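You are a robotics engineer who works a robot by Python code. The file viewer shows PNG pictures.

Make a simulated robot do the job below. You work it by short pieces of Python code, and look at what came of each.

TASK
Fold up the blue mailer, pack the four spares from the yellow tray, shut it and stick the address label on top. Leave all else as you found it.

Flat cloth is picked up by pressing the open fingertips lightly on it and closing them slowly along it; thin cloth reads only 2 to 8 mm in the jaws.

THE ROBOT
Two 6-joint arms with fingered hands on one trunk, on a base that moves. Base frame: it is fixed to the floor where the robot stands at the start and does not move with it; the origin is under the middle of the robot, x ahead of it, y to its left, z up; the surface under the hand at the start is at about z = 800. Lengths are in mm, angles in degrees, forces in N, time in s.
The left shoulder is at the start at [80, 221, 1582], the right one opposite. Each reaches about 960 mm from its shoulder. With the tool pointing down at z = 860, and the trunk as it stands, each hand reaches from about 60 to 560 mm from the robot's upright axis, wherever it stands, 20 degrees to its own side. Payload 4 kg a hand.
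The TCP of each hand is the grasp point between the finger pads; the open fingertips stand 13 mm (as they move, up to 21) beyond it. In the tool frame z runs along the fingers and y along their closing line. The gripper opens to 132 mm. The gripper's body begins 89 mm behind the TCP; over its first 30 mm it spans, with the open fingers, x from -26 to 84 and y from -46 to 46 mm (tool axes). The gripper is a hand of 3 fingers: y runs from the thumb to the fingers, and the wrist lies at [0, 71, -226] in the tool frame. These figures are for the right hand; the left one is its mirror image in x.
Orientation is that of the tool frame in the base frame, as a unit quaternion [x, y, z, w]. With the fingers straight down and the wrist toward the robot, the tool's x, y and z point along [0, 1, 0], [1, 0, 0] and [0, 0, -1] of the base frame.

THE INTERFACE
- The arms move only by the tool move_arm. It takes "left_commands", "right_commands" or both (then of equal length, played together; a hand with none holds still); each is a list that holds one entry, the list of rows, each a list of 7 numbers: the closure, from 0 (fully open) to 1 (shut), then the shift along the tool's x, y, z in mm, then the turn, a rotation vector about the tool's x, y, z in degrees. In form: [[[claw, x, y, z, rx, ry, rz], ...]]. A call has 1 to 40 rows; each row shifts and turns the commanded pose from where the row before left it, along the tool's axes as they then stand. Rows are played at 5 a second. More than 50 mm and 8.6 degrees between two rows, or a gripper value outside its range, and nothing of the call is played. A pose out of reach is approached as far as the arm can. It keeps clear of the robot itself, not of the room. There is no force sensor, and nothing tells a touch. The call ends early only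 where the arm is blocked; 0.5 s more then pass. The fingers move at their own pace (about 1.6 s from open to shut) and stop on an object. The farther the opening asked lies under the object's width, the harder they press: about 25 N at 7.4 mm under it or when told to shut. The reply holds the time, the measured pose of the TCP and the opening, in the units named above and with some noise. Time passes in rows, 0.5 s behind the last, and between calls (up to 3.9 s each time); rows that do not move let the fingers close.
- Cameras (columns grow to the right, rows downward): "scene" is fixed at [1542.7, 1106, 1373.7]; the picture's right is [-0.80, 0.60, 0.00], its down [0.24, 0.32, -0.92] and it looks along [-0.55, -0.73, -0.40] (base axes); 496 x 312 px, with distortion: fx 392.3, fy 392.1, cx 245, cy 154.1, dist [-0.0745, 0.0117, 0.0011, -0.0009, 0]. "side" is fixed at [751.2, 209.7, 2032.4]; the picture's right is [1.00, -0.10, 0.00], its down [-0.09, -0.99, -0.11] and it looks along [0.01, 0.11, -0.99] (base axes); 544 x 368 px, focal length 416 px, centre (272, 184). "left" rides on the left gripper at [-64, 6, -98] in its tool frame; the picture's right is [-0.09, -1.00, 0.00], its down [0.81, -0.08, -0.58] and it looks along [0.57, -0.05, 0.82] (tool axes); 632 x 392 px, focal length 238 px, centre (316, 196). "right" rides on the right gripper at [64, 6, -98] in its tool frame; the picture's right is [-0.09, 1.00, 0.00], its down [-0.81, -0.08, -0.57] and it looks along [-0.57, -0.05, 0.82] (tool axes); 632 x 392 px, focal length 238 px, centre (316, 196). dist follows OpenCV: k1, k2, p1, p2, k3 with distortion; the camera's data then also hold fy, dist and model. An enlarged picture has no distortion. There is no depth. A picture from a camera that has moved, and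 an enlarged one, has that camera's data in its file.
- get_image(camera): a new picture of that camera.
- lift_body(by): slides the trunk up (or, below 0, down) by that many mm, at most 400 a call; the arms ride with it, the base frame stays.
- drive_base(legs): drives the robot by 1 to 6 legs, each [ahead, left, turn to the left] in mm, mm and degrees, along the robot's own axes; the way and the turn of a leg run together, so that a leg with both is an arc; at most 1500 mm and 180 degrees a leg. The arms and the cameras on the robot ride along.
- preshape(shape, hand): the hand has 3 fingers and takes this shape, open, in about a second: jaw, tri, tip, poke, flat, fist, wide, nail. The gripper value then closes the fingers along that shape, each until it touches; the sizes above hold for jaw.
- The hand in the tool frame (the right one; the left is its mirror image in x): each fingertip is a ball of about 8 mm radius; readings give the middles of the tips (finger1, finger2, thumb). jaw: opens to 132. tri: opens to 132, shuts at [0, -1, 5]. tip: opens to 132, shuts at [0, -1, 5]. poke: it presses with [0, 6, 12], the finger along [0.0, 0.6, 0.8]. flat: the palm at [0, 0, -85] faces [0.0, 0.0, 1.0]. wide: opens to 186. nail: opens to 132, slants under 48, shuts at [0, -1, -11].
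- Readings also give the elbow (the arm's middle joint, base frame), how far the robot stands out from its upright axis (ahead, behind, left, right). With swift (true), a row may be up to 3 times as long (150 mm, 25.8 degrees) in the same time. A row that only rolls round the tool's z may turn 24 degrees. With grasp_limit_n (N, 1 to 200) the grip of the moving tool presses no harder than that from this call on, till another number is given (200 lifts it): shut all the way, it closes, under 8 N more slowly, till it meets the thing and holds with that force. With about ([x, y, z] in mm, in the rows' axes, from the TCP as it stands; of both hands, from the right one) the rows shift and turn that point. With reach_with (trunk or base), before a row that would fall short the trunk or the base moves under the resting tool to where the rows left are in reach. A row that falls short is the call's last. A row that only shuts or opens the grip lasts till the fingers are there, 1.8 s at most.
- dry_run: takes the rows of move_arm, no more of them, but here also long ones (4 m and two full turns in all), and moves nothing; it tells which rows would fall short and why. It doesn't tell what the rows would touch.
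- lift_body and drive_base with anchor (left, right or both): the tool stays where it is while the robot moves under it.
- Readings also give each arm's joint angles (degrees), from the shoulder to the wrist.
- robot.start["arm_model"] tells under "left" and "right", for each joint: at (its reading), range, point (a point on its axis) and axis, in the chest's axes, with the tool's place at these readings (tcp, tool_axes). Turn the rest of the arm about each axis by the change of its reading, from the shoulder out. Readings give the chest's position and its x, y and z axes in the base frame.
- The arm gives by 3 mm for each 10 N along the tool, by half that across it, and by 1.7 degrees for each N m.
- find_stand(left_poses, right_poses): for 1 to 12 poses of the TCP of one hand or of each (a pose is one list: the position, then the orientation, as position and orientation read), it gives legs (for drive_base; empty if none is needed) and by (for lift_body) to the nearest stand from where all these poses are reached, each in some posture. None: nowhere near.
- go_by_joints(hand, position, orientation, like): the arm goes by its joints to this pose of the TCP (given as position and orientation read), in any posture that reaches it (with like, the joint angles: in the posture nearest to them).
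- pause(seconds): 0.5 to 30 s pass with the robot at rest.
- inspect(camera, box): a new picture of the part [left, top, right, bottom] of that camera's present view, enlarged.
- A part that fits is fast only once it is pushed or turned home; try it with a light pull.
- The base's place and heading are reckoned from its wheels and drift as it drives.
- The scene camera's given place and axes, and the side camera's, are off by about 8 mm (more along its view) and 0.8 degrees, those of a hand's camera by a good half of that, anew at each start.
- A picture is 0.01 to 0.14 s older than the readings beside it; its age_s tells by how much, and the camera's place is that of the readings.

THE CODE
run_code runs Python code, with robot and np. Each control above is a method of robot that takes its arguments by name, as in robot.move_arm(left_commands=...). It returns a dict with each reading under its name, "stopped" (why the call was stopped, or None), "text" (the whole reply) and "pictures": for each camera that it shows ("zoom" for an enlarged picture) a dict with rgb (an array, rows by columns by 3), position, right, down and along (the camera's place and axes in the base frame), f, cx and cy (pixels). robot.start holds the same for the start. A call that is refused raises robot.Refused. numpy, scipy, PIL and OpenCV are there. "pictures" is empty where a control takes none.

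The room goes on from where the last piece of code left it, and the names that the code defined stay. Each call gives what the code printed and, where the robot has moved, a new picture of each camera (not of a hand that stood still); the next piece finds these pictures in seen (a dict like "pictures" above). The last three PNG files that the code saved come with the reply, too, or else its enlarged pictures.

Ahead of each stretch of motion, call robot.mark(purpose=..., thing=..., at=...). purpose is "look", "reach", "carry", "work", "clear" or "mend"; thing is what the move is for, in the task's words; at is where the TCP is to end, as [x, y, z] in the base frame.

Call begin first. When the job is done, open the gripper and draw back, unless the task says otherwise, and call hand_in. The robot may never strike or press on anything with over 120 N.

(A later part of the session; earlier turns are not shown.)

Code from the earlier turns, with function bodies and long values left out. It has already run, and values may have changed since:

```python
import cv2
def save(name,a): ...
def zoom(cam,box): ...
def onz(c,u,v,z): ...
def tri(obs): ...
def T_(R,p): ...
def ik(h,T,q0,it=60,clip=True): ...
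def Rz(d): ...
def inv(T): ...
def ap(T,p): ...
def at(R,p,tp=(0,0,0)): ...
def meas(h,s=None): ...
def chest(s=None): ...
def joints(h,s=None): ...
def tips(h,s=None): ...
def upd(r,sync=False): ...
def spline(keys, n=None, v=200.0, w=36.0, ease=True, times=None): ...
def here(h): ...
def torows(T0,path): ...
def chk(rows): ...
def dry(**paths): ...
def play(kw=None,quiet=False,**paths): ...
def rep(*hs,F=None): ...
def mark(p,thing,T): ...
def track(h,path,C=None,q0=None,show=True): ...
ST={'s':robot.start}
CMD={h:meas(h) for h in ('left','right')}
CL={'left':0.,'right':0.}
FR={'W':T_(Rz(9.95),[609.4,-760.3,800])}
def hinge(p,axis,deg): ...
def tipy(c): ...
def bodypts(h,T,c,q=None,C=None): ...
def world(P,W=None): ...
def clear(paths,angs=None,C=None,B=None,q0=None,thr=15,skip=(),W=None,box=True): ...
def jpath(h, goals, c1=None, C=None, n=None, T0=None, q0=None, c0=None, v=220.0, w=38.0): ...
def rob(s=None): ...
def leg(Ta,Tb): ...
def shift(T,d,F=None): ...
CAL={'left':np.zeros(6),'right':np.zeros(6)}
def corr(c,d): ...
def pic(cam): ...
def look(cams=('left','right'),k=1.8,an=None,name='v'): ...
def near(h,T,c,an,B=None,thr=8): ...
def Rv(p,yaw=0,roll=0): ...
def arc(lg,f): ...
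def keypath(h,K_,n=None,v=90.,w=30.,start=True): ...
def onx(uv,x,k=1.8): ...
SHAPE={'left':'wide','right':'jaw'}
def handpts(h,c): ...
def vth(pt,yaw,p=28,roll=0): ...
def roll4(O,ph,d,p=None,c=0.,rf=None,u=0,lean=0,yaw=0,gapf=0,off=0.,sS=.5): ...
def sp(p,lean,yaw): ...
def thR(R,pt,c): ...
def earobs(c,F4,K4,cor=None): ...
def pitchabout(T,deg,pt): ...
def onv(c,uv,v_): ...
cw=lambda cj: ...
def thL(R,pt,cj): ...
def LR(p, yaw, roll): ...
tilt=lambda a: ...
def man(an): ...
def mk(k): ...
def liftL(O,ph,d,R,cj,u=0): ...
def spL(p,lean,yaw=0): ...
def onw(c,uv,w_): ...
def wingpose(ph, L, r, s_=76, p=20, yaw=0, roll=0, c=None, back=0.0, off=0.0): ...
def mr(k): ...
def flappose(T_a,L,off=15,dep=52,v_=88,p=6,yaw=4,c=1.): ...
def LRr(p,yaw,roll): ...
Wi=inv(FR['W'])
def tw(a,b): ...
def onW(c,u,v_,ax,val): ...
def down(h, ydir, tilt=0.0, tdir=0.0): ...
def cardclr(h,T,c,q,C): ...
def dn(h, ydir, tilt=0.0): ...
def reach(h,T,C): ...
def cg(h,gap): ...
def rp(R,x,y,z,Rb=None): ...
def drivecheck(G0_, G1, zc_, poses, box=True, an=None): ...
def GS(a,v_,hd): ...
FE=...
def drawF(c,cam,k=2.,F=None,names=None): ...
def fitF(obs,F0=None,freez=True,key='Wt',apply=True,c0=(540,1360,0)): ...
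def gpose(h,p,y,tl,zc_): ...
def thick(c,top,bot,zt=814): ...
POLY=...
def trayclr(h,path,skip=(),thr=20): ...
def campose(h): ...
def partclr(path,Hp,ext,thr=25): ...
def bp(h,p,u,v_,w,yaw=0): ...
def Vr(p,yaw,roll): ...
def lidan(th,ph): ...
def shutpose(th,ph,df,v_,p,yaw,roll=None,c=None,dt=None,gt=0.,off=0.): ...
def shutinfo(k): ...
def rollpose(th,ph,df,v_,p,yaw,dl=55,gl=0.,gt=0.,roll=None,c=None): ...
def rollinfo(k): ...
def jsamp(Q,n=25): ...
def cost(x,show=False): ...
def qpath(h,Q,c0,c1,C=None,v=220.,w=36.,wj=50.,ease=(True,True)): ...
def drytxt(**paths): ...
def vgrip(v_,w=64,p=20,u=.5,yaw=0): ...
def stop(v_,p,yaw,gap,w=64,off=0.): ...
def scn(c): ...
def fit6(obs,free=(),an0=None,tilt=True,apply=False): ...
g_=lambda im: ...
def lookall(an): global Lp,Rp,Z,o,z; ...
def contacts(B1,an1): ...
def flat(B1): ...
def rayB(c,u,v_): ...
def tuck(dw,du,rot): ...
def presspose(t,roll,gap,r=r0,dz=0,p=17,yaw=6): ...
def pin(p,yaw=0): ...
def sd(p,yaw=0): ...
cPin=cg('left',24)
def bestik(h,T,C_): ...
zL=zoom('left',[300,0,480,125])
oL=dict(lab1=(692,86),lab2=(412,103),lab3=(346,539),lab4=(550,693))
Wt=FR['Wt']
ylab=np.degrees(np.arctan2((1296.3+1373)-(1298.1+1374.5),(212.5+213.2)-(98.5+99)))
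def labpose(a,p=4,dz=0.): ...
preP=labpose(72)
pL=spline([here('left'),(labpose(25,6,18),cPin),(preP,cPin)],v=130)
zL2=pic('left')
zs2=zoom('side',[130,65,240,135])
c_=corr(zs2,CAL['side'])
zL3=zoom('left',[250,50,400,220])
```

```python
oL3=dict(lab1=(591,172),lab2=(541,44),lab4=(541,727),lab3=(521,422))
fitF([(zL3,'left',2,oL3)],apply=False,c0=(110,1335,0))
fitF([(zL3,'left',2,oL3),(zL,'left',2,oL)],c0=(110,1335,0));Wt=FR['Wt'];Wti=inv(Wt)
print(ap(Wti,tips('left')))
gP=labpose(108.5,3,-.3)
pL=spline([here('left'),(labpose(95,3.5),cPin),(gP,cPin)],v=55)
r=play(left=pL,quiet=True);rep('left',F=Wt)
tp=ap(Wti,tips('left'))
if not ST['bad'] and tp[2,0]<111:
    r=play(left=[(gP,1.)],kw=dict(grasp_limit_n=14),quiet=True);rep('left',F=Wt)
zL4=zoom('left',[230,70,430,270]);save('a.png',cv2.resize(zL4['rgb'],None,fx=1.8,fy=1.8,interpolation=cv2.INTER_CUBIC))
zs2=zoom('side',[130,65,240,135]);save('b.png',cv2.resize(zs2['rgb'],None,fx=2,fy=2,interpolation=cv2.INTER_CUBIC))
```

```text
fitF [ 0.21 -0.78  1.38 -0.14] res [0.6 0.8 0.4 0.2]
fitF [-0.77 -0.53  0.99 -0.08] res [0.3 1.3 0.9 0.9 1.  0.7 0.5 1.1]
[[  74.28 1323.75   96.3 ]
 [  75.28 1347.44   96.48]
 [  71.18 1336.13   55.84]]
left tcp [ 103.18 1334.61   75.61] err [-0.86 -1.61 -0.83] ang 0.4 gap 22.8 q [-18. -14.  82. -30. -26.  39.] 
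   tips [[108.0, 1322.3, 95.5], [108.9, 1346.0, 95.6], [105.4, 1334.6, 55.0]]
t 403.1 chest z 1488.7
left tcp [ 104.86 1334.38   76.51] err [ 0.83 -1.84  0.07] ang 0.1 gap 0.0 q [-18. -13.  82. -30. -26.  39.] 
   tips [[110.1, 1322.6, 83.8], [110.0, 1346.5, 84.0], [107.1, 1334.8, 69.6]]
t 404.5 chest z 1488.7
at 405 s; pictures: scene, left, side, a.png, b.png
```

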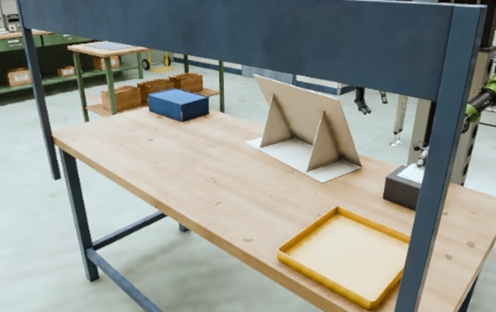

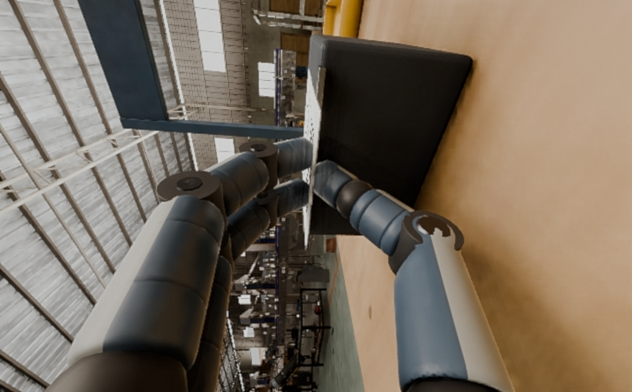

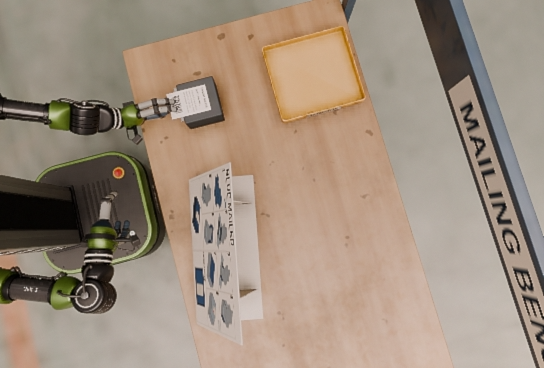

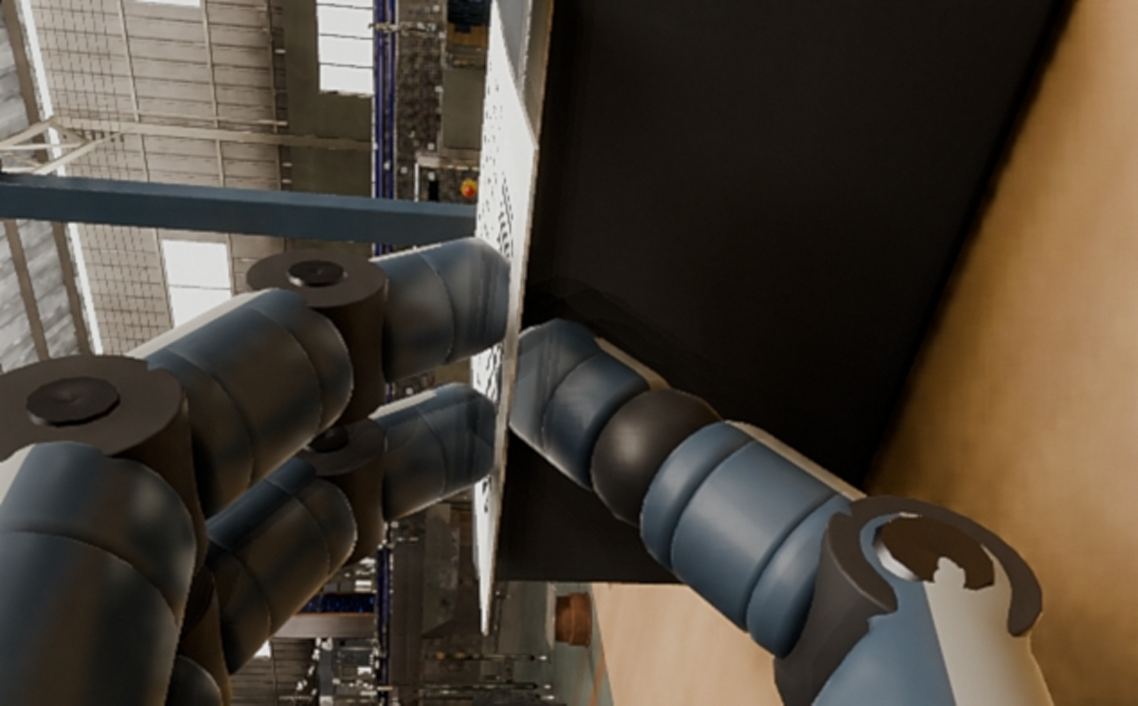

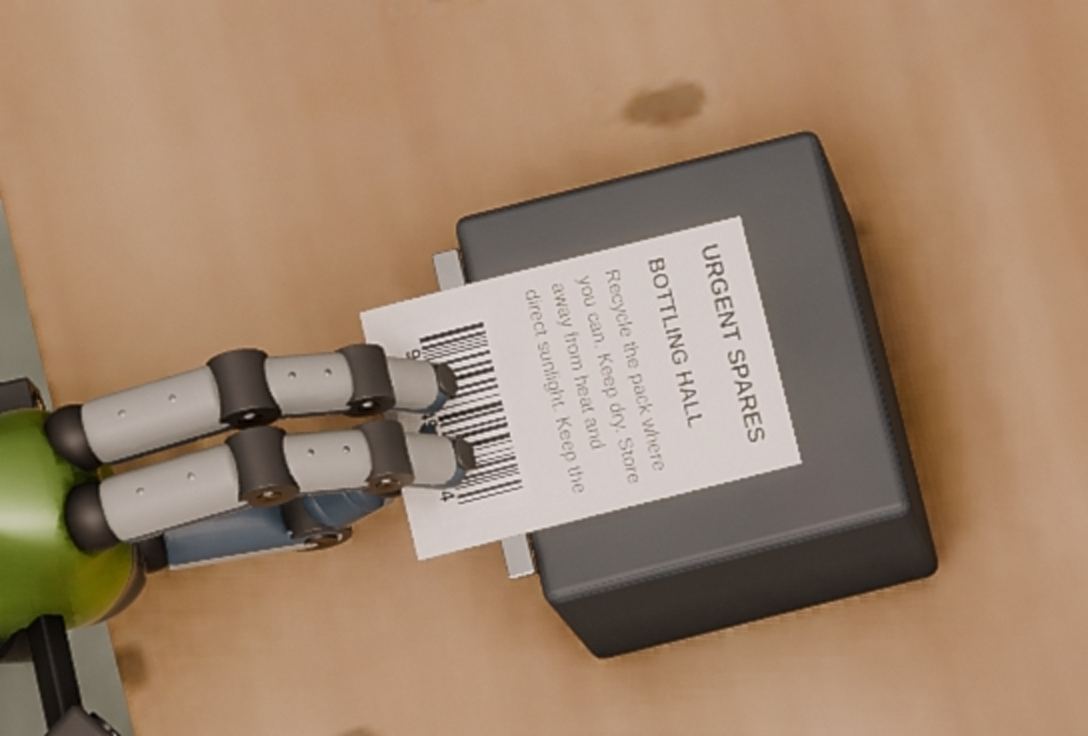

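```python
import inspect as _i
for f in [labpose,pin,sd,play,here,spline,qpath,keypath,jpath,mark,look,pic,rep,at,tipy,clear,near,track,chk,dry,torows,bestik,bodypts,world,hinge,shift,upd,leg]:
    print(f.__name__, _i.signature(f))
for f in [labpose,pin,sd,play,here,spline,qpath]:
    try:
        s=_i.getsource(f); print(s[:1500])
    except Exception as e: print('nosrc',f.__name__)
print(FE)
print(CL, SHAPE, ST['bad'] if 'bad' in ST else None)
c=pic('left');save('v_l.png',cv2.resize(c['rgb'],None,fx=2,fy=2,interpolation=cv2.INTER_CUBIC))
c2=pic('right');save('v_r.png',cv2.resize(c2['rgb'],None,fx=2,fy=2,interpolation=cv2.INTER_CUBIC))
zs0=zoom('side',[130,65,240,135]);save('v_s.png',zs0['rgb'])
rep('left','right',F=FR['Wt'])
```

```text
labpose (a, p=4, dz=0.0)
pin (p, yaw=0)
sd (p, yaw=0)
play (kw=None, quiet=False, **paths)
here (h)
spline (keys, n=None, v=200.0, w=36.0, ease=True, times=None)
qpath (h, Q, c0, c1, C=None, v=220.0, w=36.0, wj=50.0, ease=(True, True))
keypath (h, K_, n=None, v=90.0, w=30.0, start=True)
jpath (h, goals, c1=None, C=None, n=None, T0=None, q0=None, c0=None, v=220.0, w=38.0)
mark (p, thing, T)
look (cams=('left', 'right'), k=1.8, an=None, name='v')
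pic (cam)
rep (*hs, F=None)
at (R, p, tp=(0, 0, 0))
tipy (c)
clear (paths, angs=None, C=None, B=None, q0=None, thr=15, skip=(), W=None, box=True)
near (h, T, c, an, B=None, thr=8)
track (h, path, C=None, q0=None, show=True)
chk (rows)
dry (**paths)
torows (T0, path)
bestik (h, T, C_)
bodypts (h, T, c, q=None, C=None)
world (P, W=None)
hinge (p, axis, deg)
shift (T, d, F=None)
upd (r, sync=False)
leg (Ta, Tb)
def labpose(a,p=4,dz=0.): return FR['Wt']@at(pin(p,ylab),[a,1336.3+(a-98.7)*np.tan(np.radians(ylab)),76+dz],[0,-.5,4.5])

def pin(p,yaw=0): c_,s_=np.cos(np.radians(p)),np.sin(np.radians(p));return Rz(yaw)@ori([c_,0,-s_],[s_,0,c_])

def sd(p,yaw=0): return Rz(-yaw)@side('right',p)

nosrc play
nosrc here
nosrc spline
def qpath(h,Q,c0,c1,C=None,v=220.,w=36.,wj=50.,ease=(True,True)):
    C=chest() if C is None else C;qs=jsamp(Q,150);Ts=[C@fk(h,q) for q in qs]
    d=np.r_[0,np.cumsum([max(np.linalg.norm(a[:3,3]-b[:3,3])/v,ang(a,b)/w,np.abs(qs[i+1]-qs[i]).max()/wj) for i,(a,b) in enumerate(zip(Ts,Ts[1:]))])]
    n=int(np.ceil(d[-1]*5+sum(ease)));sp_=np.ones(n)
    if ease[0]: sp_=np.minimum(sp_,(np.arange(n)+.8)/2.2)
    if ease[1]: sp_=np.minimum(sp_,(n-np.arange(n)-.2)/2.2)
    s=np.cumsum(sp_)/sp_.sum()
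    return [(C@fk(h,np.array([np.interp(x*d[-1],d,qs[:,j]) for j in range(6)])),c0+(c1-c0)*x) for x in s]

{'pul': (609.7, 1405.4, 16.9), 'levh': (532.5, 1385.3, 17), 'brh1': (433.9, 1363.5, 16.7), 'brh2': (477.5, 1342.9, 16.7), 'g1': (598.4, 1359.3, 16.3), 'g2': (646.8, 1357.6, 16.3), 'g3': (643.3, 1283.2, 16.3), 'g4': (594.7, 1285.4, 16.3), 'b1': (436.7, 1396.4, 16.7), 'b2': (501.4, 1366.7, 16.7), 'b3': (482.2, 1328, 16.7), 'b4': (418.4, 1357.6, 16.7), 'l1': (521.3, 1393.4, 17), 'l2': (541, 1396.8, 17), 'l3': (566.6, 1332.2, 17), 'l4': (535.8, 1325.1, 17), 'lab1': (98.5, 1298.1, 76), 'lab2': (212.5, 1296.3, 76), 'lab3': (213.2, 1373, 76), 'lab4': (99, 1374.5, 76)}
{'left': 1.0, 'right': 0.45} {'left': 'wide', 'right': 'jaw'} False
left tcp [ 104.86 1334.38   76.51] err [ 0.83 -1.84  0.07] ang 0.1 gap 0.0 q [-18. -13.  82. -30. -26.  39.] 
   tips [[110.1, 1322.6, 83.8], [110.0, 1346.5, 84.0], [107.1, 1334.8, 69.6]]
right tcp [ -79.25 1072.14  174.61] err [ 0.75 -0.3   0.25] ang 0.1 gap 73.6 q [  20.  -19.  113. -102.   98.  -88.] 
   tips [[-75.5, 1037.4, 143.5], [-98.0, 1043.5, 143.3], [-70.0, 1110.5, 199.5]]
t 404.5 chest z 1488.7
at 405 s; pictures: v_l.png, v_r.png, v_s.png
```

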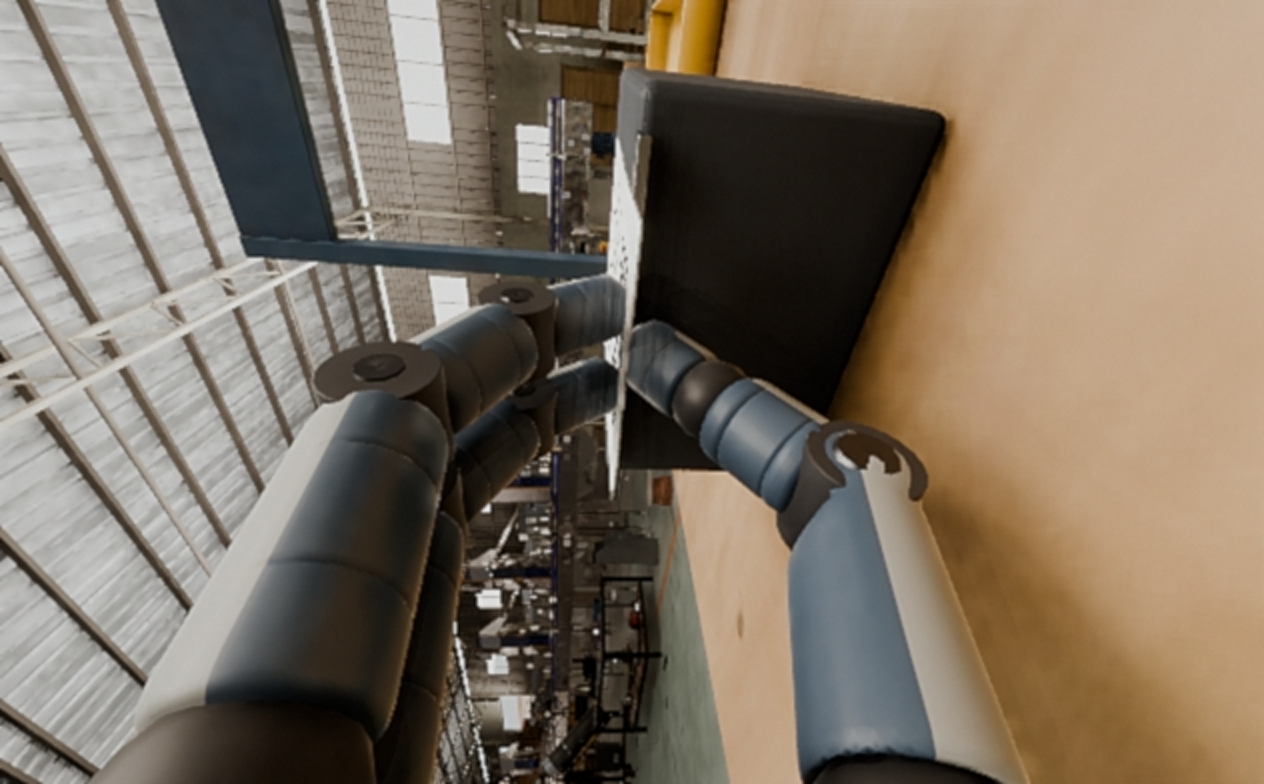

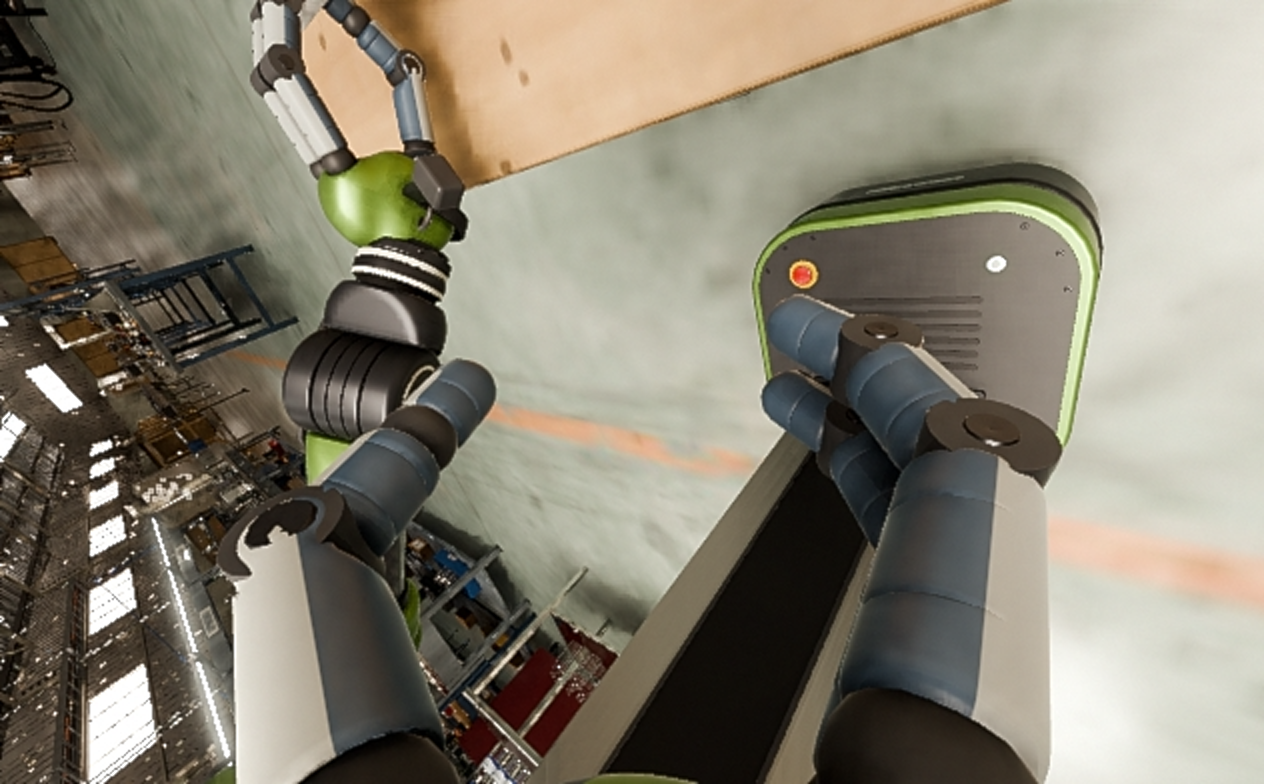

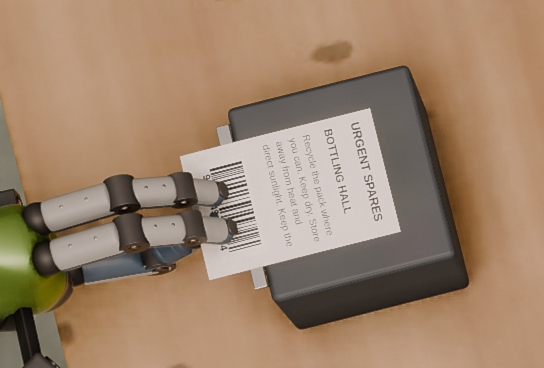

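```python
g1=labpose(104,6,9);g2=labpose(96,8,22)
p=spline([here('left'),(g1,1.),(g2,1.)],n=6)
print([np.round(ap(Wti,T[:3,3]),1).tolist() for T,c in p])
mark('work','address label',g2)
r=play(left=p)
rep('left',F=FR['Wt'])
c=pic('left');save('v_l.png',cv2.resize(c['rgb'],None,fx=2,fy=2,interpolation=cv2.INTER_CUBIC))
zs1=zoom('side',[130,65,240,135]);save('v_s.png',np.vstack([zs0['rgb'],zs1['rgb']]))
```

```text
[[103.6, 1336.2, 77.6], [102.2, 1336.2, 80.9], [99.8, 1336.3, 85.5], [96.7, 1336.3, 91.1], [93.3, 1336.4, 96.5], [91.6, 1336.4, 99.1]]
left tcp [  -7.01 1148.34   97.81] err [-1.12 -1.7   1.49] ang 0.2 gap 0.0 q [-18. -17.  93. -20. -37.  29.] 
   tips [[-1.7, 1136.5, 103.1], [-0.3, 1160.3, 102.2], [-5.4, 1148.7, 90.7]]
t 406.2 chest z 1488.7
left tcp [  90.55 1334.67  100.61] err [-1.07 -1.73  1.49] ang 0.2 gap 0.0 q [-18. -17.  93. -20. -37.  29.] 
   tips [[96.2, 1323.0, 105.9], [96.9, 1346.8, 105.0], [92.2, 1335.1, 93.5]]
t 406.2 chest z 1488.7
at 406 s; pictures: scene, left, side, v_l.png, v_s.png
```

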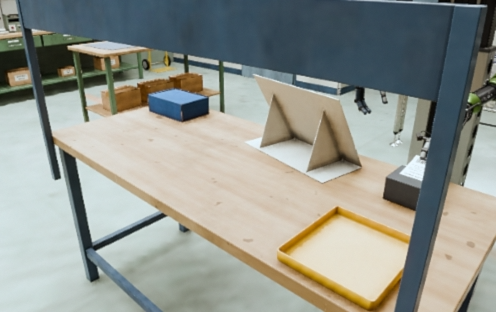

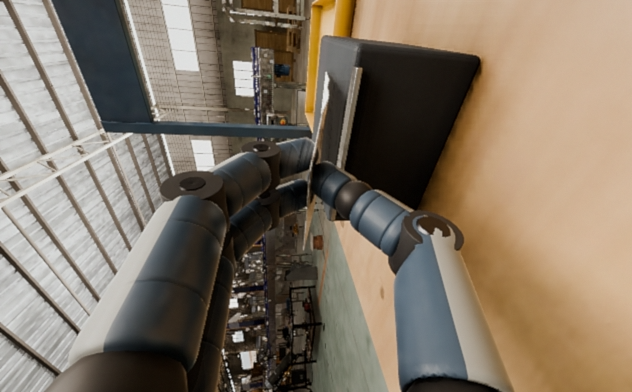

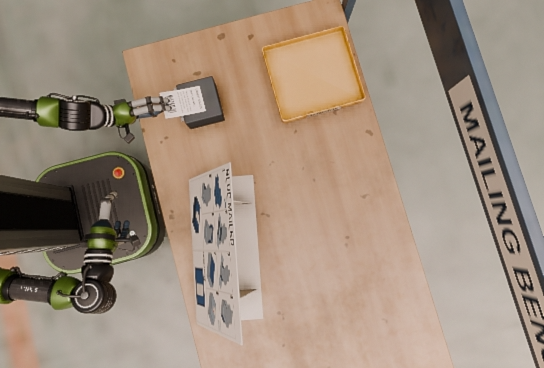

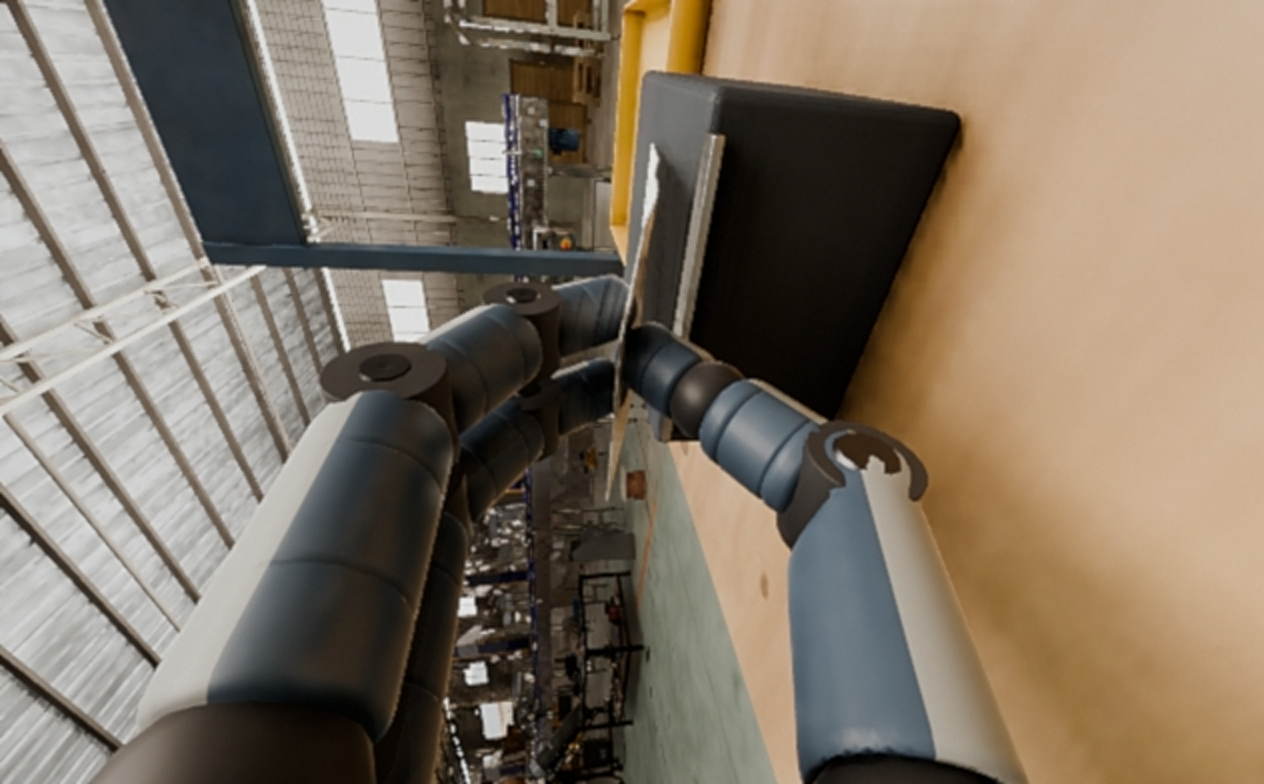

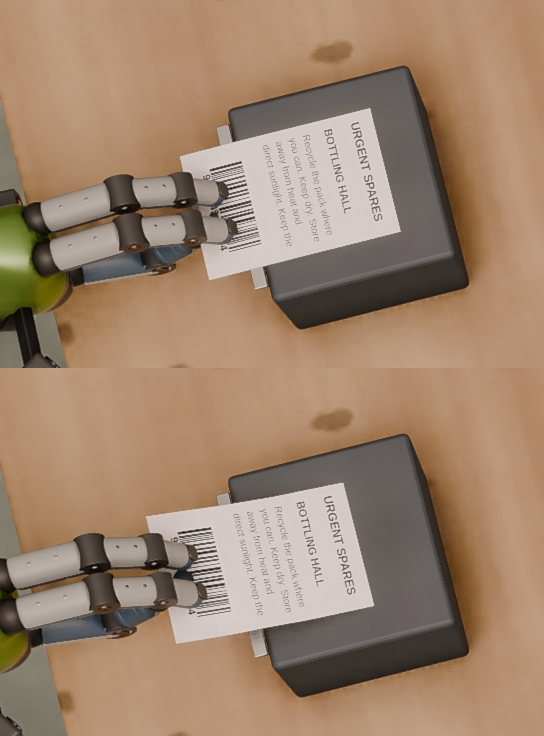

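```python
zs2=zoom('side',[150,75,220,125]);save('v_s.png',cv2.resize(zs2['rgb'],None,fx=2,fy=2,interpolation=cv2.INTER_CUBIC))
zl=zoom('left',[250,55,390,260]);print(zl['rgb'].shape);save('v_l.png',cv2.resize(zl['rgb'],None,fx=2.5,fy=2.5,interpolation=cv2.INTER_CUBIC))
zc=zoom('scene',[380,135,460,200]);save('v_c.png',cv2.resize(zc['rgb'],None,fx=2,fy=2,interpolation=cv2.INTER_CUBIC))
print(zs2['rgb'].shape,zc['rgb'].shape, CAL)
```

```text
(392, 632, 3)
(368, 544, 3) (312, 496, 3) {'left': array([ 0.37,  1.49,  0.83, -0.04,  0.38,  0.03]), 'right': array([ 1.74, -2.96, -5.95, -0.17,  0.23, -0.23]), 'side': array([-9.88,  6.18, -1.19,  0.04,  0.04, -0.3 ]), 'scene': array([-3.52, -8.52,  6.63, -0.44, -0.5 , -0.31]), 'id': array([0., 0., 0., 0., 0., 0.])}
at 406 s; pictures: v_s.png, v_l.png, v_c.png
```

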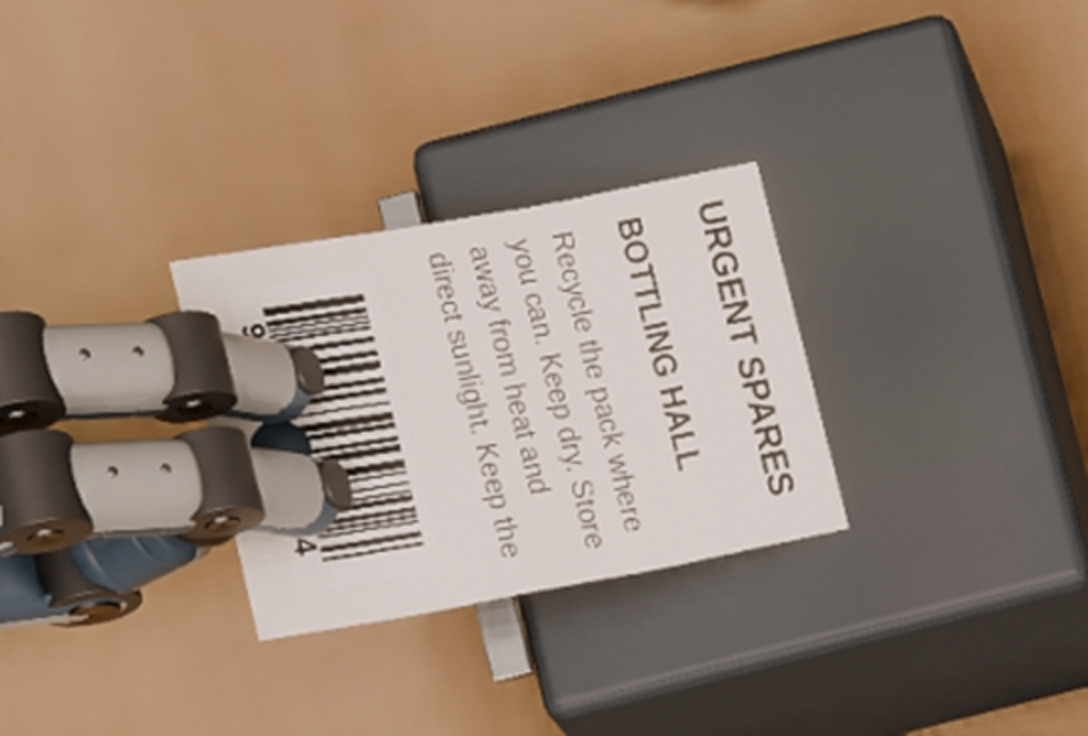

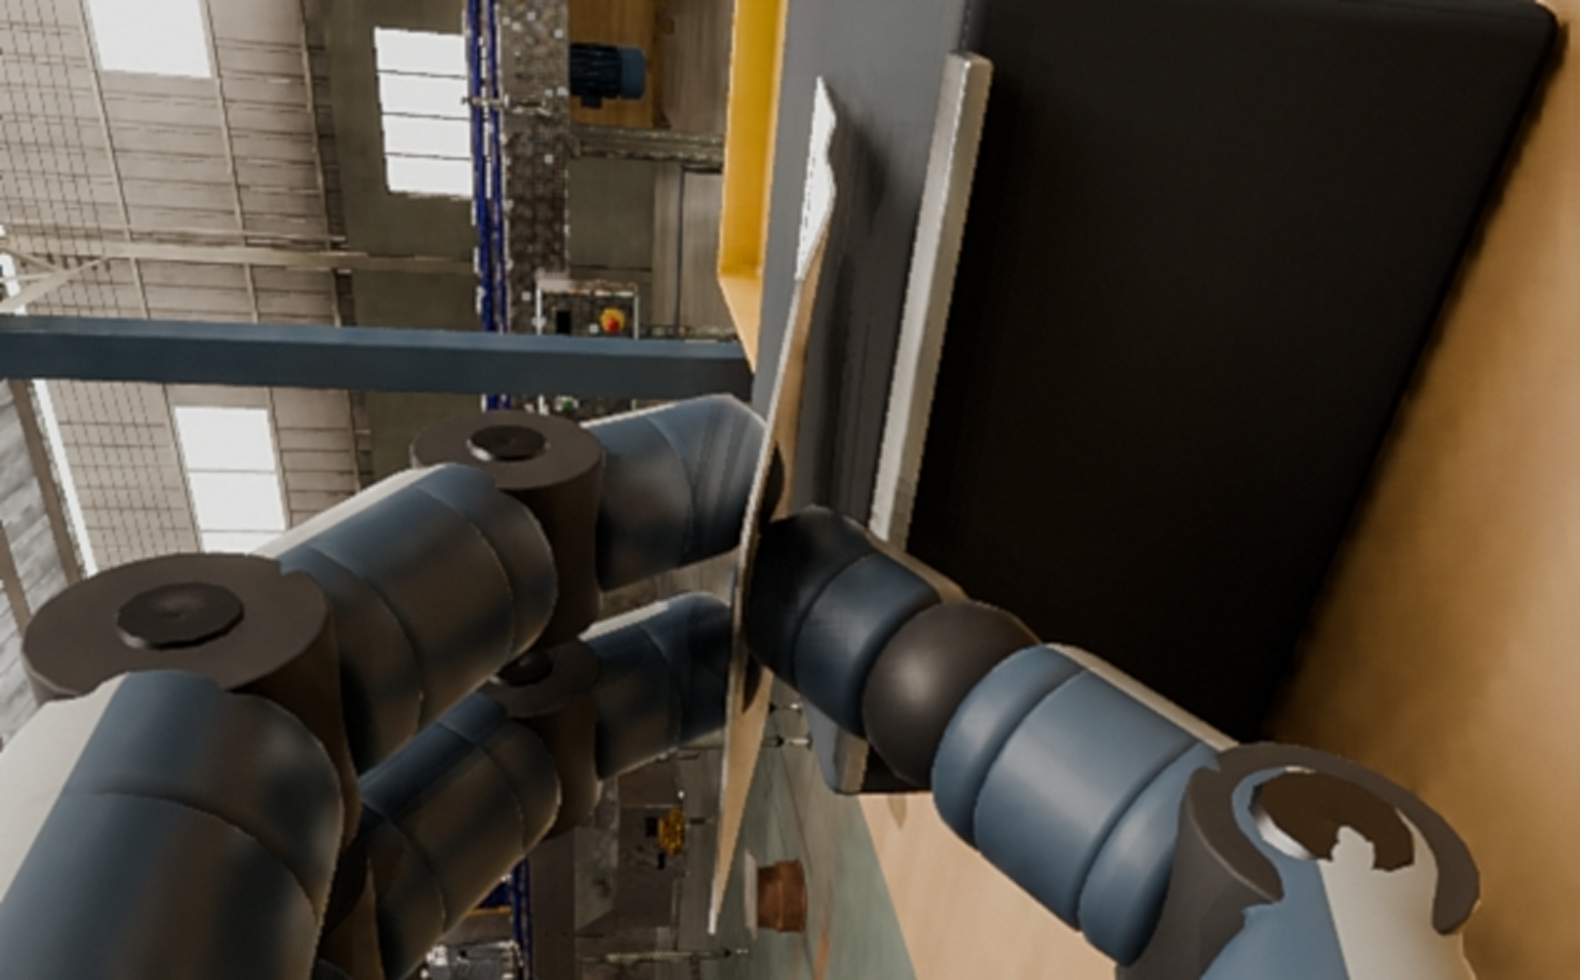

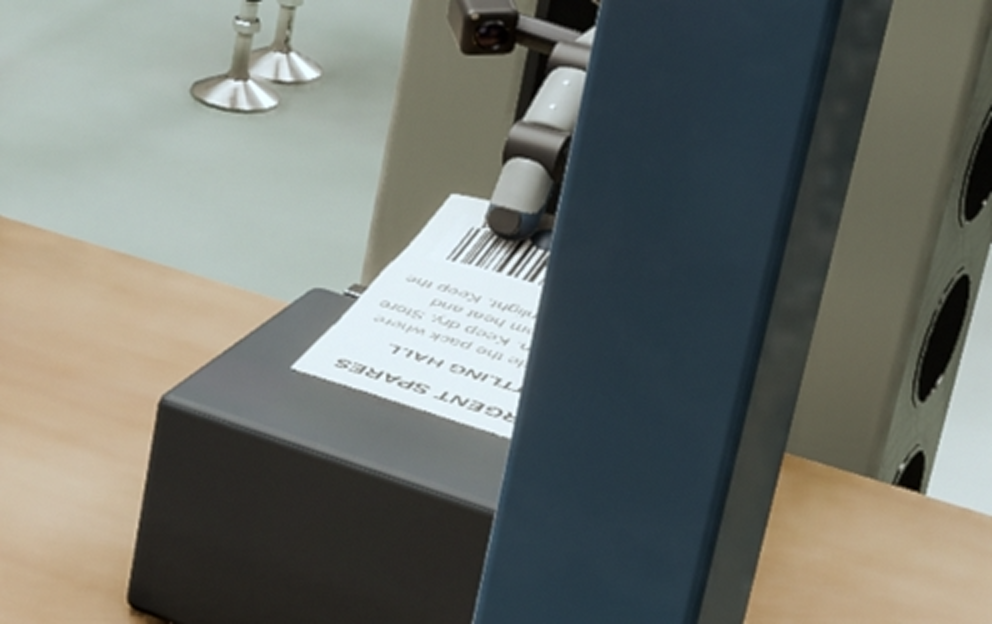

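```python
Wt=FR['Wt'];Wti=inv(Wt)
cs0=corr(zs0,CAL['side']);cs2=corr(zs2,CAL['side']);cl=corr(zl,CAL['left']);cc=corr(zc,CAL['scene'])
zt=ap(Wt,[150,1336,76])[2]
old={'lab4':(181,156),'lab3':(370.5,108.5),'lab2':(400.5,231),'lab1':(209.5,279.5)}
P0=np.array([onz(cs0,*old[k],zt) for k in old]);Q0=np.array([ap(Wt,FE[k]) for k in old])
print((Q0-P0).round(1))
# 2D rigid from side frame to the present odometry
def rig2(P,Q):
    p,q=P.mean(0),Q.mean(0);H=(P-p)[:,:2].T@(Q-q)[:,:2];a=np.degrees(np.arctan2(H[0,1]-H[1,0],H[0,0]+H[1,1]));R=Rz(a);return T_(R,q-R@p),a
S2,a_=rig2(P0,Q0);print(a_)
def mv(c,S):
    c=dict(c);c['position']=ap(S,c['position'])
    for n in('right','down','along'): c[n]=S[:3,:3]@np.array(c[n])
    return c
cs2m=mv(cs2,S2);ccm=mv(cc,S2)
sd_={'nl':(85,131),'fl':(378.5,81),'fr':(424.5,263.5),'nr':(129,320)}
lf_={'fr':(821/2.5,77/2.5),'nr':(800/2.5,280/2.5),'nl':(714/2.5,933/2.5)}
sc_={'nr':(225.5,97),'fr':(146,184.5)}
Tl=meas('left');LC={}
for k in lf_:
    P,e=tri([(cs2m,*sd_[k]),(cl,*lf_[k])]);LC[k]=P;print(k,ap(Wti,P).round(1),e,'tool',ap(inv(Tl),P).round(1))
for k in sc_:
    P,e=tri([(cs2m,*sd_[k]),(ccm,*sc_[k])]);print('scene',k,ap(Wti,P).round(1),e)
P=onz(cs2m,*sd_['fl'],LC['fr'][2]);LC['fl']=P;print('fl',ap(Wti,P).round(1),ap(inv(Tl),P).round(1))
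print(np.linalg.norm(LC['fr']-LC['nr']),np.linalg.norm(LC['nl']-LC['nr']),np.linalg.norm(LC['fl']-LC['nl']),np.linalg.norm(LC['fl']-LC['fr']))
```

```text
[[-8.5  1.3  0. ]
 [-7.8  3.4  0. ]
 [-5.6  2.6  0. ]
 [-5.9  1.   0. ]]
1.1278122742486076
fr [ 196.5 1297.4   77.4] [0.5, 0.5] tool [-36.   -8.1 108.5]
nr [  84.5 1298.5   99.8] [0.8, 0.8] tool [-36.2  -1.5  -5.5]
nl [  85.4 1374.1  101.7] [1.0, 1.0] tool [39.4  0.2 -5.7]
scene nr [  84.6 1297.8  100.5] [0.4, 0.4]
scene fr [ 196.3 1297.1   78. ] [0.4, 0.4]
fl [ 197.1 1372.5   77.4] [ 39.1  -8.3 108.3]
114.23808621999342 75.6470299505266 114.30741018588112 75.14313662051018
at 406 s; pictures: none, as the robot has not moved
```

```python
LT={k:ap(inv(Tl),v) for k,v in LC.items()}
G0=rob();print((inv(FR['W'])@G0)[:2,3])
G1=GS(-385,161,3.2)
TR=inv(G0)@CMD['right']
for pos,pp in (([350,130,985],12),([370,130,985],14),([385,130,990],15),([400,150,990],15)):
    TL=T_(pin(pp),pos)
    q,e=ik('left',inv(chest())@G0@TL,joints('left'));print(pos,q.round(0),round(e,1))
    drivecheck(G0,G1,1490,dict(left=(TL,1.),right=(TR,.45)))
    lp=np.array([[x,y,z_] for x in(-38,40) for y in(0,-30) for z_ in (50,110)])
    lg=leg(G0,G1);best={}
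    for f in np.linspace(0,1,81):
        Q=np.c_[ap(G0@arc(lg,f)@TL,lp),np.ones(len(lp))]
        for k,d in world(Q).items():
            if d.min()<best.get(k,(1e9,))[0]: best[k]=(round(d.min()),round(f,2))
    print('label',best);print()
```

```text
[-448.34 1185.87]
[350, 130, 985] [-54. -42. 124. -34. -62.  65.] 0.0
left [-53. -42. 124. -34. -61.  64.]
right [  19.  -18.  112. -102.   97.  -87.]
[28.878089298980314, -1026.5071051216416, 2.549999999999998]
{('left', 'table'): (162, np.str_('th'), np.float64(1.0)), ('left', 'card'): (143, np.str_('thtip'), np.float64(0.6)), ('left', 'beam'): (761, np.str_('f1tip'), np.float64(1.0)), ('left', 'box'): (130, np.str_('thtip'), np.float64(1.0)), ('right', 'table'): (133, np.str_('f1tip'), np.float64(1.0)), ('right', 'card'): (118, np.str_('f1tip'), np.float64(0.3)), ('right', 'beam'): (659, np.str_('cam'), np.float64(1.0)), ('right', 'box'): (93, np.str_('f1tip'), np.float64(0.98)), 'legL': (212, np.float64(0.0)), 'legR': (121, np.float64(1.0))}
label {'table': (132, np.float64(1.0)), 'card': (43, np.float64(0.64))}

[370, 130, 985] [-45. -40. 125. -28. -61.  54.] 0.0
left [-44. -40. 124. -28. -60.  53.]
right [  19.  -18.  112. -102.   97.  -87.]
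[28.878089298980314, -1026.5071051216416, 2.549999999999998]
{('left', 'table'): (156, np.str_('th'), np.float64(1.0)), ('left', 'card'): (126, np.str_('thtip'), np.float64(0.6)), ('left', 'beam'): (741, np.str_('f1tip'), np.float64(1.0)), ('left', 'box'): (116, np.str_('thtip'), np.float64(1.0)), ('right', 'table'): (133, np.str_('f1tip'), np.float64(1.0)), ('right', 'card'): (118, np.str_('f1tip'), np.float64(0.3)), ('right', 'beam'): (659, np.str_('cam'), np.float64(1.0)), ('right', 'box'): (93, np.str_('f1tip'), np.float64(0.98)), 'legL': (212, np.float64(0.0)), 'legR': (121, np.float64(1.0))}
label {'table': (128, np.float64(0.0)), 'card': (25, np.float64(0.62))}

[385, 130, 990] [-40. -38. 125. -25. -61.  47.] 0.0
left [-39. -38. 125. -24. -61.  46.]
right [  19.  -18.  112. -102.   97.  -87.]
[28.878089298980314, -1026.5071051216416, 2.549999999999998]
{('left', 'table'): (159, np.str_('th'), np.float64(1.0)), ('left', 'card'): (115, np.str_('thtip'), np.float64(0.6)), ('left', 'beam'): (726, np.str_('f1tip'), np.float64(1.0)), ('left', 'box'): (110, np.str_('th'), np.float64(1.0)), ('right', 'table'): (133, np.str_('f1tip'), np.float64(1.0)), ('right', 'card'): (118, np.str_('f1tip'), np.float64(0.3)), ('right', 'beam'): (659, np.str_('cam'), np.float64(1.0)), ('right', 'box'): (93, np.str_('f1tip'), np.float64(0.98)), 'legL': (212, np.float64(0.0)), 'legR': (121, np.float64(1.0))}
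label {'table': (132, np.float64(1.0)), 'card': (14, np.float64(0.64))}

[400, 150, 990] [-30. -38. 125. -19. -58.  36.] 0.0
left [-29. -38. 125. -19. -57.  35.]
right [  19.  -18.  112. -102.   97.  -87.]
[28.878089298980314, -1026.5071051216416, 2.549999999999998]
{('left', 'table'): (156, np.str_('th'), np.float64(1.0)), ('left', 'card'): (102, np.str_('thtip'), np.float64(0.62)), ('left', 'beam'): (712, np.str_('f1tip'), np.float64(1.0)), ('left', 'box'): (104, np.str_('th'), np.float64(1.0)), ('right', 'table'): (133, np.str_('f1tip'), np.float64(1.0)), ('right', 'card'): (118, np.str_('f1tip'), np.float64(0.3)), ('right', 'beam'): (659, np.str_('cam'), np.float64(1.0)), ('right', 'box'): (93, np.str_('f1tip'), np.float64(0.98)), 'legL': (212, np.float64(0.0)), 'legR': (121, np.float64(1.0))}
label {'table': (132, np.float64(1.0)), 'card': (1, np.float64(0.65))}
at 406 s; pictures: none, as the robot has not moved
```

```python
B=FR['B'];print(ap(inv(FR['W']),B[:3,3]))
qR=joints('right');qL=joints('left')
for a_ in (-340,-360,-385):
  for v_ in (130,161):
    G=GS(a_,v_,3.2);C_=shift(G,[0,0,1489]);print(a_,v_)
    for u,v in ((48,0),(42,30),(42,-30),(-42,-30),(-42,30)):
        T=B@at(sd(55,12),(u,v,90),[0,tipy(.45),4.5]);q,e=ik('right',inv(C_)@T,qR);print('  R',u,v,q.round(0),round(e,1),round(reach('right',T,C_)))
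    T=B@at(pin(20),(-42,0,121),[0,-.5,4.5]);q,e=ik('left',inv(C_)@T,qL);print('  L',q.round(0),round(e,1),round(reach('left',T,C_)))
```

```text
[151.95 190.1    0.79]
-340 130
  R 48 0 [ -14.   11.   75. -105.   64.  -87.] 0.0 617
  R 42 30 [ -18.   11.   74. -105.   60.  -87.] 0.0 618
  R 42 -30 [ -10.    9.   77. -105.   68.  -88.] 0.0 608
  R -42 -30 [ -12.   -4.   92. -106.   66.  -85.] 0.0 552
  R -42 30 [ -22.   -1.   89. -107.   57.  -82.] 0.0 563
  L [-45. -18. 105. -22. -67.  50.] 0.0 496
-340 161
  R 48 0 [ -10.   10.   76. -105.   68.  -88.] 0.0 611
  R 42 30 [ -14.   10.   76. -105.   64.  -87.] 0.0 611
  R 42 -30 [  -6.    8.   79. -105.   72.  -89.] 0.0 604
  R -42 -30 [  -7.   -5.   93. -105.   71.  -86.] 0.0 547
  R -42 30 [ -17.   -3.   91. -106.   61.  -84.] 0.0 556
  L [-50. -15. 103. -24. -69.  55.] 0.0 508
-360 130
  R 48 0 [ -13.   14.   70. -104.   64.  -89.] 0.0 631
  R 42 30 [ -17.   14.   70. -104.   61.  -88.] 0.0 632
  R 42 -30 [  -9.   12.   73. -104.   68.  -89.] 0.0 622
  R -42 -30 [ -12.   -1.   89. -106.   67.  -85.] 0.0 564
  R -42 30 [ -20.    1.   86. -106.   58.  -83.] 0.0 576
  L [-42. -16. 103. -21. -66.  47.] 0.0 504
-360 161
  R 48 0 [  -9.   13.   72. -104.   68.  -89.] 0.0 625
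  R 42 30 [ -13.   13.   72. -104.   64.  -88.] 0.0 625
  R 42 -30 [  -6.   11.   74. -104.   72.  -90.] 0.0 618
  R -42 -30 [  -7.   -2.   90. -105.   71.  -87.] 0.0 560
  R -42 30 [ -16.   -0.   88. -106.   62.  -84.] 0.0 568
  L [-47. -13. 101. -23. -68.  52.] 0.0 516
-385 130
  R 48 0 [ -12.   19.   64. -103.   65.  -91.] 0.0 649
  R 42 30 [ -16.   19.   63. -103.   61.  -90.] 0.0 650
  R 42 -30 [  -9.   16.   67. -104.   68.  -91.] 0.0 640
  R -42 -30 [ -11.    3.   85. -105.   67.  -86.] 0.0 581
  R -42 30 [ -19.    5.   82. -106.   59.  -84.] 0.0 591
  L [-39. -13. 101. -20. -66.  44.] 0.0 516
-385 161
  R 48 0 [  -9.   17.   66. -104.   68.  -91.] 0.0 643
  R 42 30 [ -12.   17.   66. -104.   65.  -90.] 0.0 643
  R 42 -30 [  -5.   15.   68. -104.   72.  -91.] 0.0 636
  R -42 -30 [  -6.    2.   86. -105.   72.  -87.] 0.0 576
  R -42 30 [ -15.    3.   84. -106.   63.  -85.] 0.0 584
  L [-44. -10.  98. -22. -67.  48.] 0.0 527
at 406 s; pictures: none, as the robot has not moved
```

```python
G1=GS(-432,140,2.6);C_=shift(G1,[0,0,1489])
for u,v in ((48,0),(42,30),(42,-30),(-42,-30),(-42,30)):
    T=B@at(sd(55,12),(u,v,90),[0,tipy(.45),4.5]);q,e=ik('right',inv(C_)@T,qR);print('  R',u,v,q.round(0),round(e,1),round(reach('right',T,C_)))
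T=B@at(pin(20),(-42,0,121),[0,-.5,4.5]);q,e=ik('left',inv(C_)@T,qL);print('  L',q.round(0),round(e,1),round(reach('left',T,C_)))
TL=T_(pin(11),[378,165,992])
drivecheck(G0,G1,1490,dict(left=(TL,1.),right=(TR,.45)))
lg=leg(G0,G1);best={}
for f in np.linspace(0,1,81):
    Q=np.c_[ap(G0@arc(lg,f)@TL,lp),np.ones(len(lp))]
    for k,d in world(Q).items():
        if d.min()<best.get(k,(1e9,))[0]: best[k]=(round(d.min()),round(f,2))
print('label',best)
g3=labpose(70,9,52)
p=spline([here('left'),(g3,1.),(G0@TL,1.)],v=170)
print(len(p),[np.round(ap(Wti,T[:3,3])).tolist() for T,c in p])
track('left',p);print(drytxt(left=p))
```

```text
R 48 0 [ -10.   28.   49. -101.   66.  -97.] 0.0 684
  R 42 30 [ -14.   28.   49. -101.   63.  -97.] 0.0 684
  R 42 -30 [  -7.   26.   53. -102.   69.  -96.] 0.0 676
  R -42 -30 [  -9.   10.   76. -105.   69.  -89.] 0.0 613
  R -42 30 [ -16.   12.   73. -105.   62.  -87.] 0.0 622
  L [-36.  -6.  95. -19. -65.  40.] 0.0 541
left [-30. -43. 125. -24. -50.  40.]
right [  19.  -18.  112. -102.   97.  -87.]
[-13.327634653655561, -1045.96634376065, 1.949999999999999]
{('left', 'table'): (175, np.str_('th'), np.float64(0.98)), ('left', 'card'): (145, np.str_('thtip'), np.float64(0.6)), ('left', 'beam'): (777, np.str_('f1tip'), np.float64(1.0)), ('left', 'box'): (149, np.str_('thtip'), np.float64(1.0)), ('right', 'table'): (143, np.str_('f1tip'), np.float64(1.0)), ('right', 'card'): (130, np.str_('f1tip'), np.float64(0.3)), ('right', 'beam'): (706, np.str_('cam'), np.float64(1.0)), ('right', 'box'): (131, np.str_('f1tip'), np.float64(0.73)), 'legL': (212, np.float64(0.0)), 'legR': (170, np.float64(0.9))}
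label {'table': (141, np.float64(1.0)), 'card': (44, np.float64(0.58))}
8 [[85.0, 1336.0, 108.0], [69.0, 1336.0, 126.0], [47.0, 1339.0, 143.0], [23.0, 1342.0, 159.0], [-2.0, 1345.0, 173.0], [-30.0, 1350.0, 185.0], [-55.0, 1355.0, 192.0], [-66.0, 1357.0, 194.0]]
left n 8 max err 0.0 qmin [-31. -43.  95. -25. -50.  27.] qmax [-17. -18. 125. -17. -38.  41.] end [-31. -43. 125. -25. -50.  41.] maxstep 6
every row is in reach
at 406 s; pictures: scene, side
```

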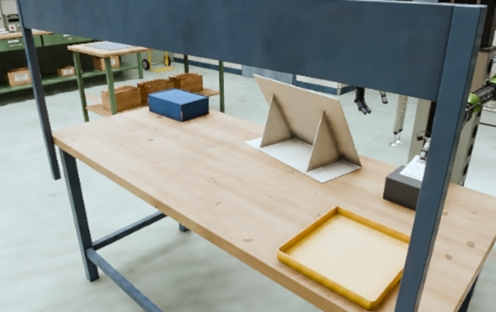

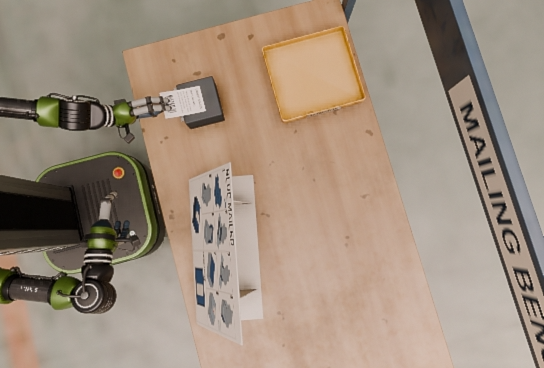

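```python
TL=T_(pin(10),[370,165,998])
g3=labpose(78,8,58)
p=spline([here('left'),(g3,1.),(G0@TL,1.)],v=150)
print(len(p))
mark('carry','address label',G0@TL)
r=play(left=p)
rep('left',F=FR['Wt'])
zl=zoom('left',[250,55,390,260]);save('v_l.png',cv2.resize(zl['rgb'],None,fx=2,fy=2,interpolation=cv2.INTER_CUBIC))
zs3=zoom('side',[60,65,240,145]);save('v_s.png',cv2.resize(zs3['rgb'],None,fx=2,fy=2,interpolation=cv2.INTER_CUBIC))
```

```text
9
left tcp [-169.25 1175.07  195.81] err [ 1.71 -0.44 -1.4 ] ang 0.4 gap 0.0 q [-36. -44. 126. -29. -51.  48.] 
   tips [[-163.8, 1163.2, 201.0], [-162.8, 1186.9, 199.0], [-167.8, 1175.2, 188.9]]
t 408.5 chest z 1489.2
left tcp [ -72.43 1356.42  198.61] err [ 1.72 -0.39 -1.4 ] ang 0.4 gap 0.0 q [-36. -44. 126. -29. -51.  48.] 
   tips [[-66.6, 1344.8, 203.8], [-66.3, 1368.5, 201.8], [-71.0, 1356.6, 191.7]]
t 408.5 chest z 1489.2
at 409 s; pictures: scene, left, side, v_l.png, v_s.png
```

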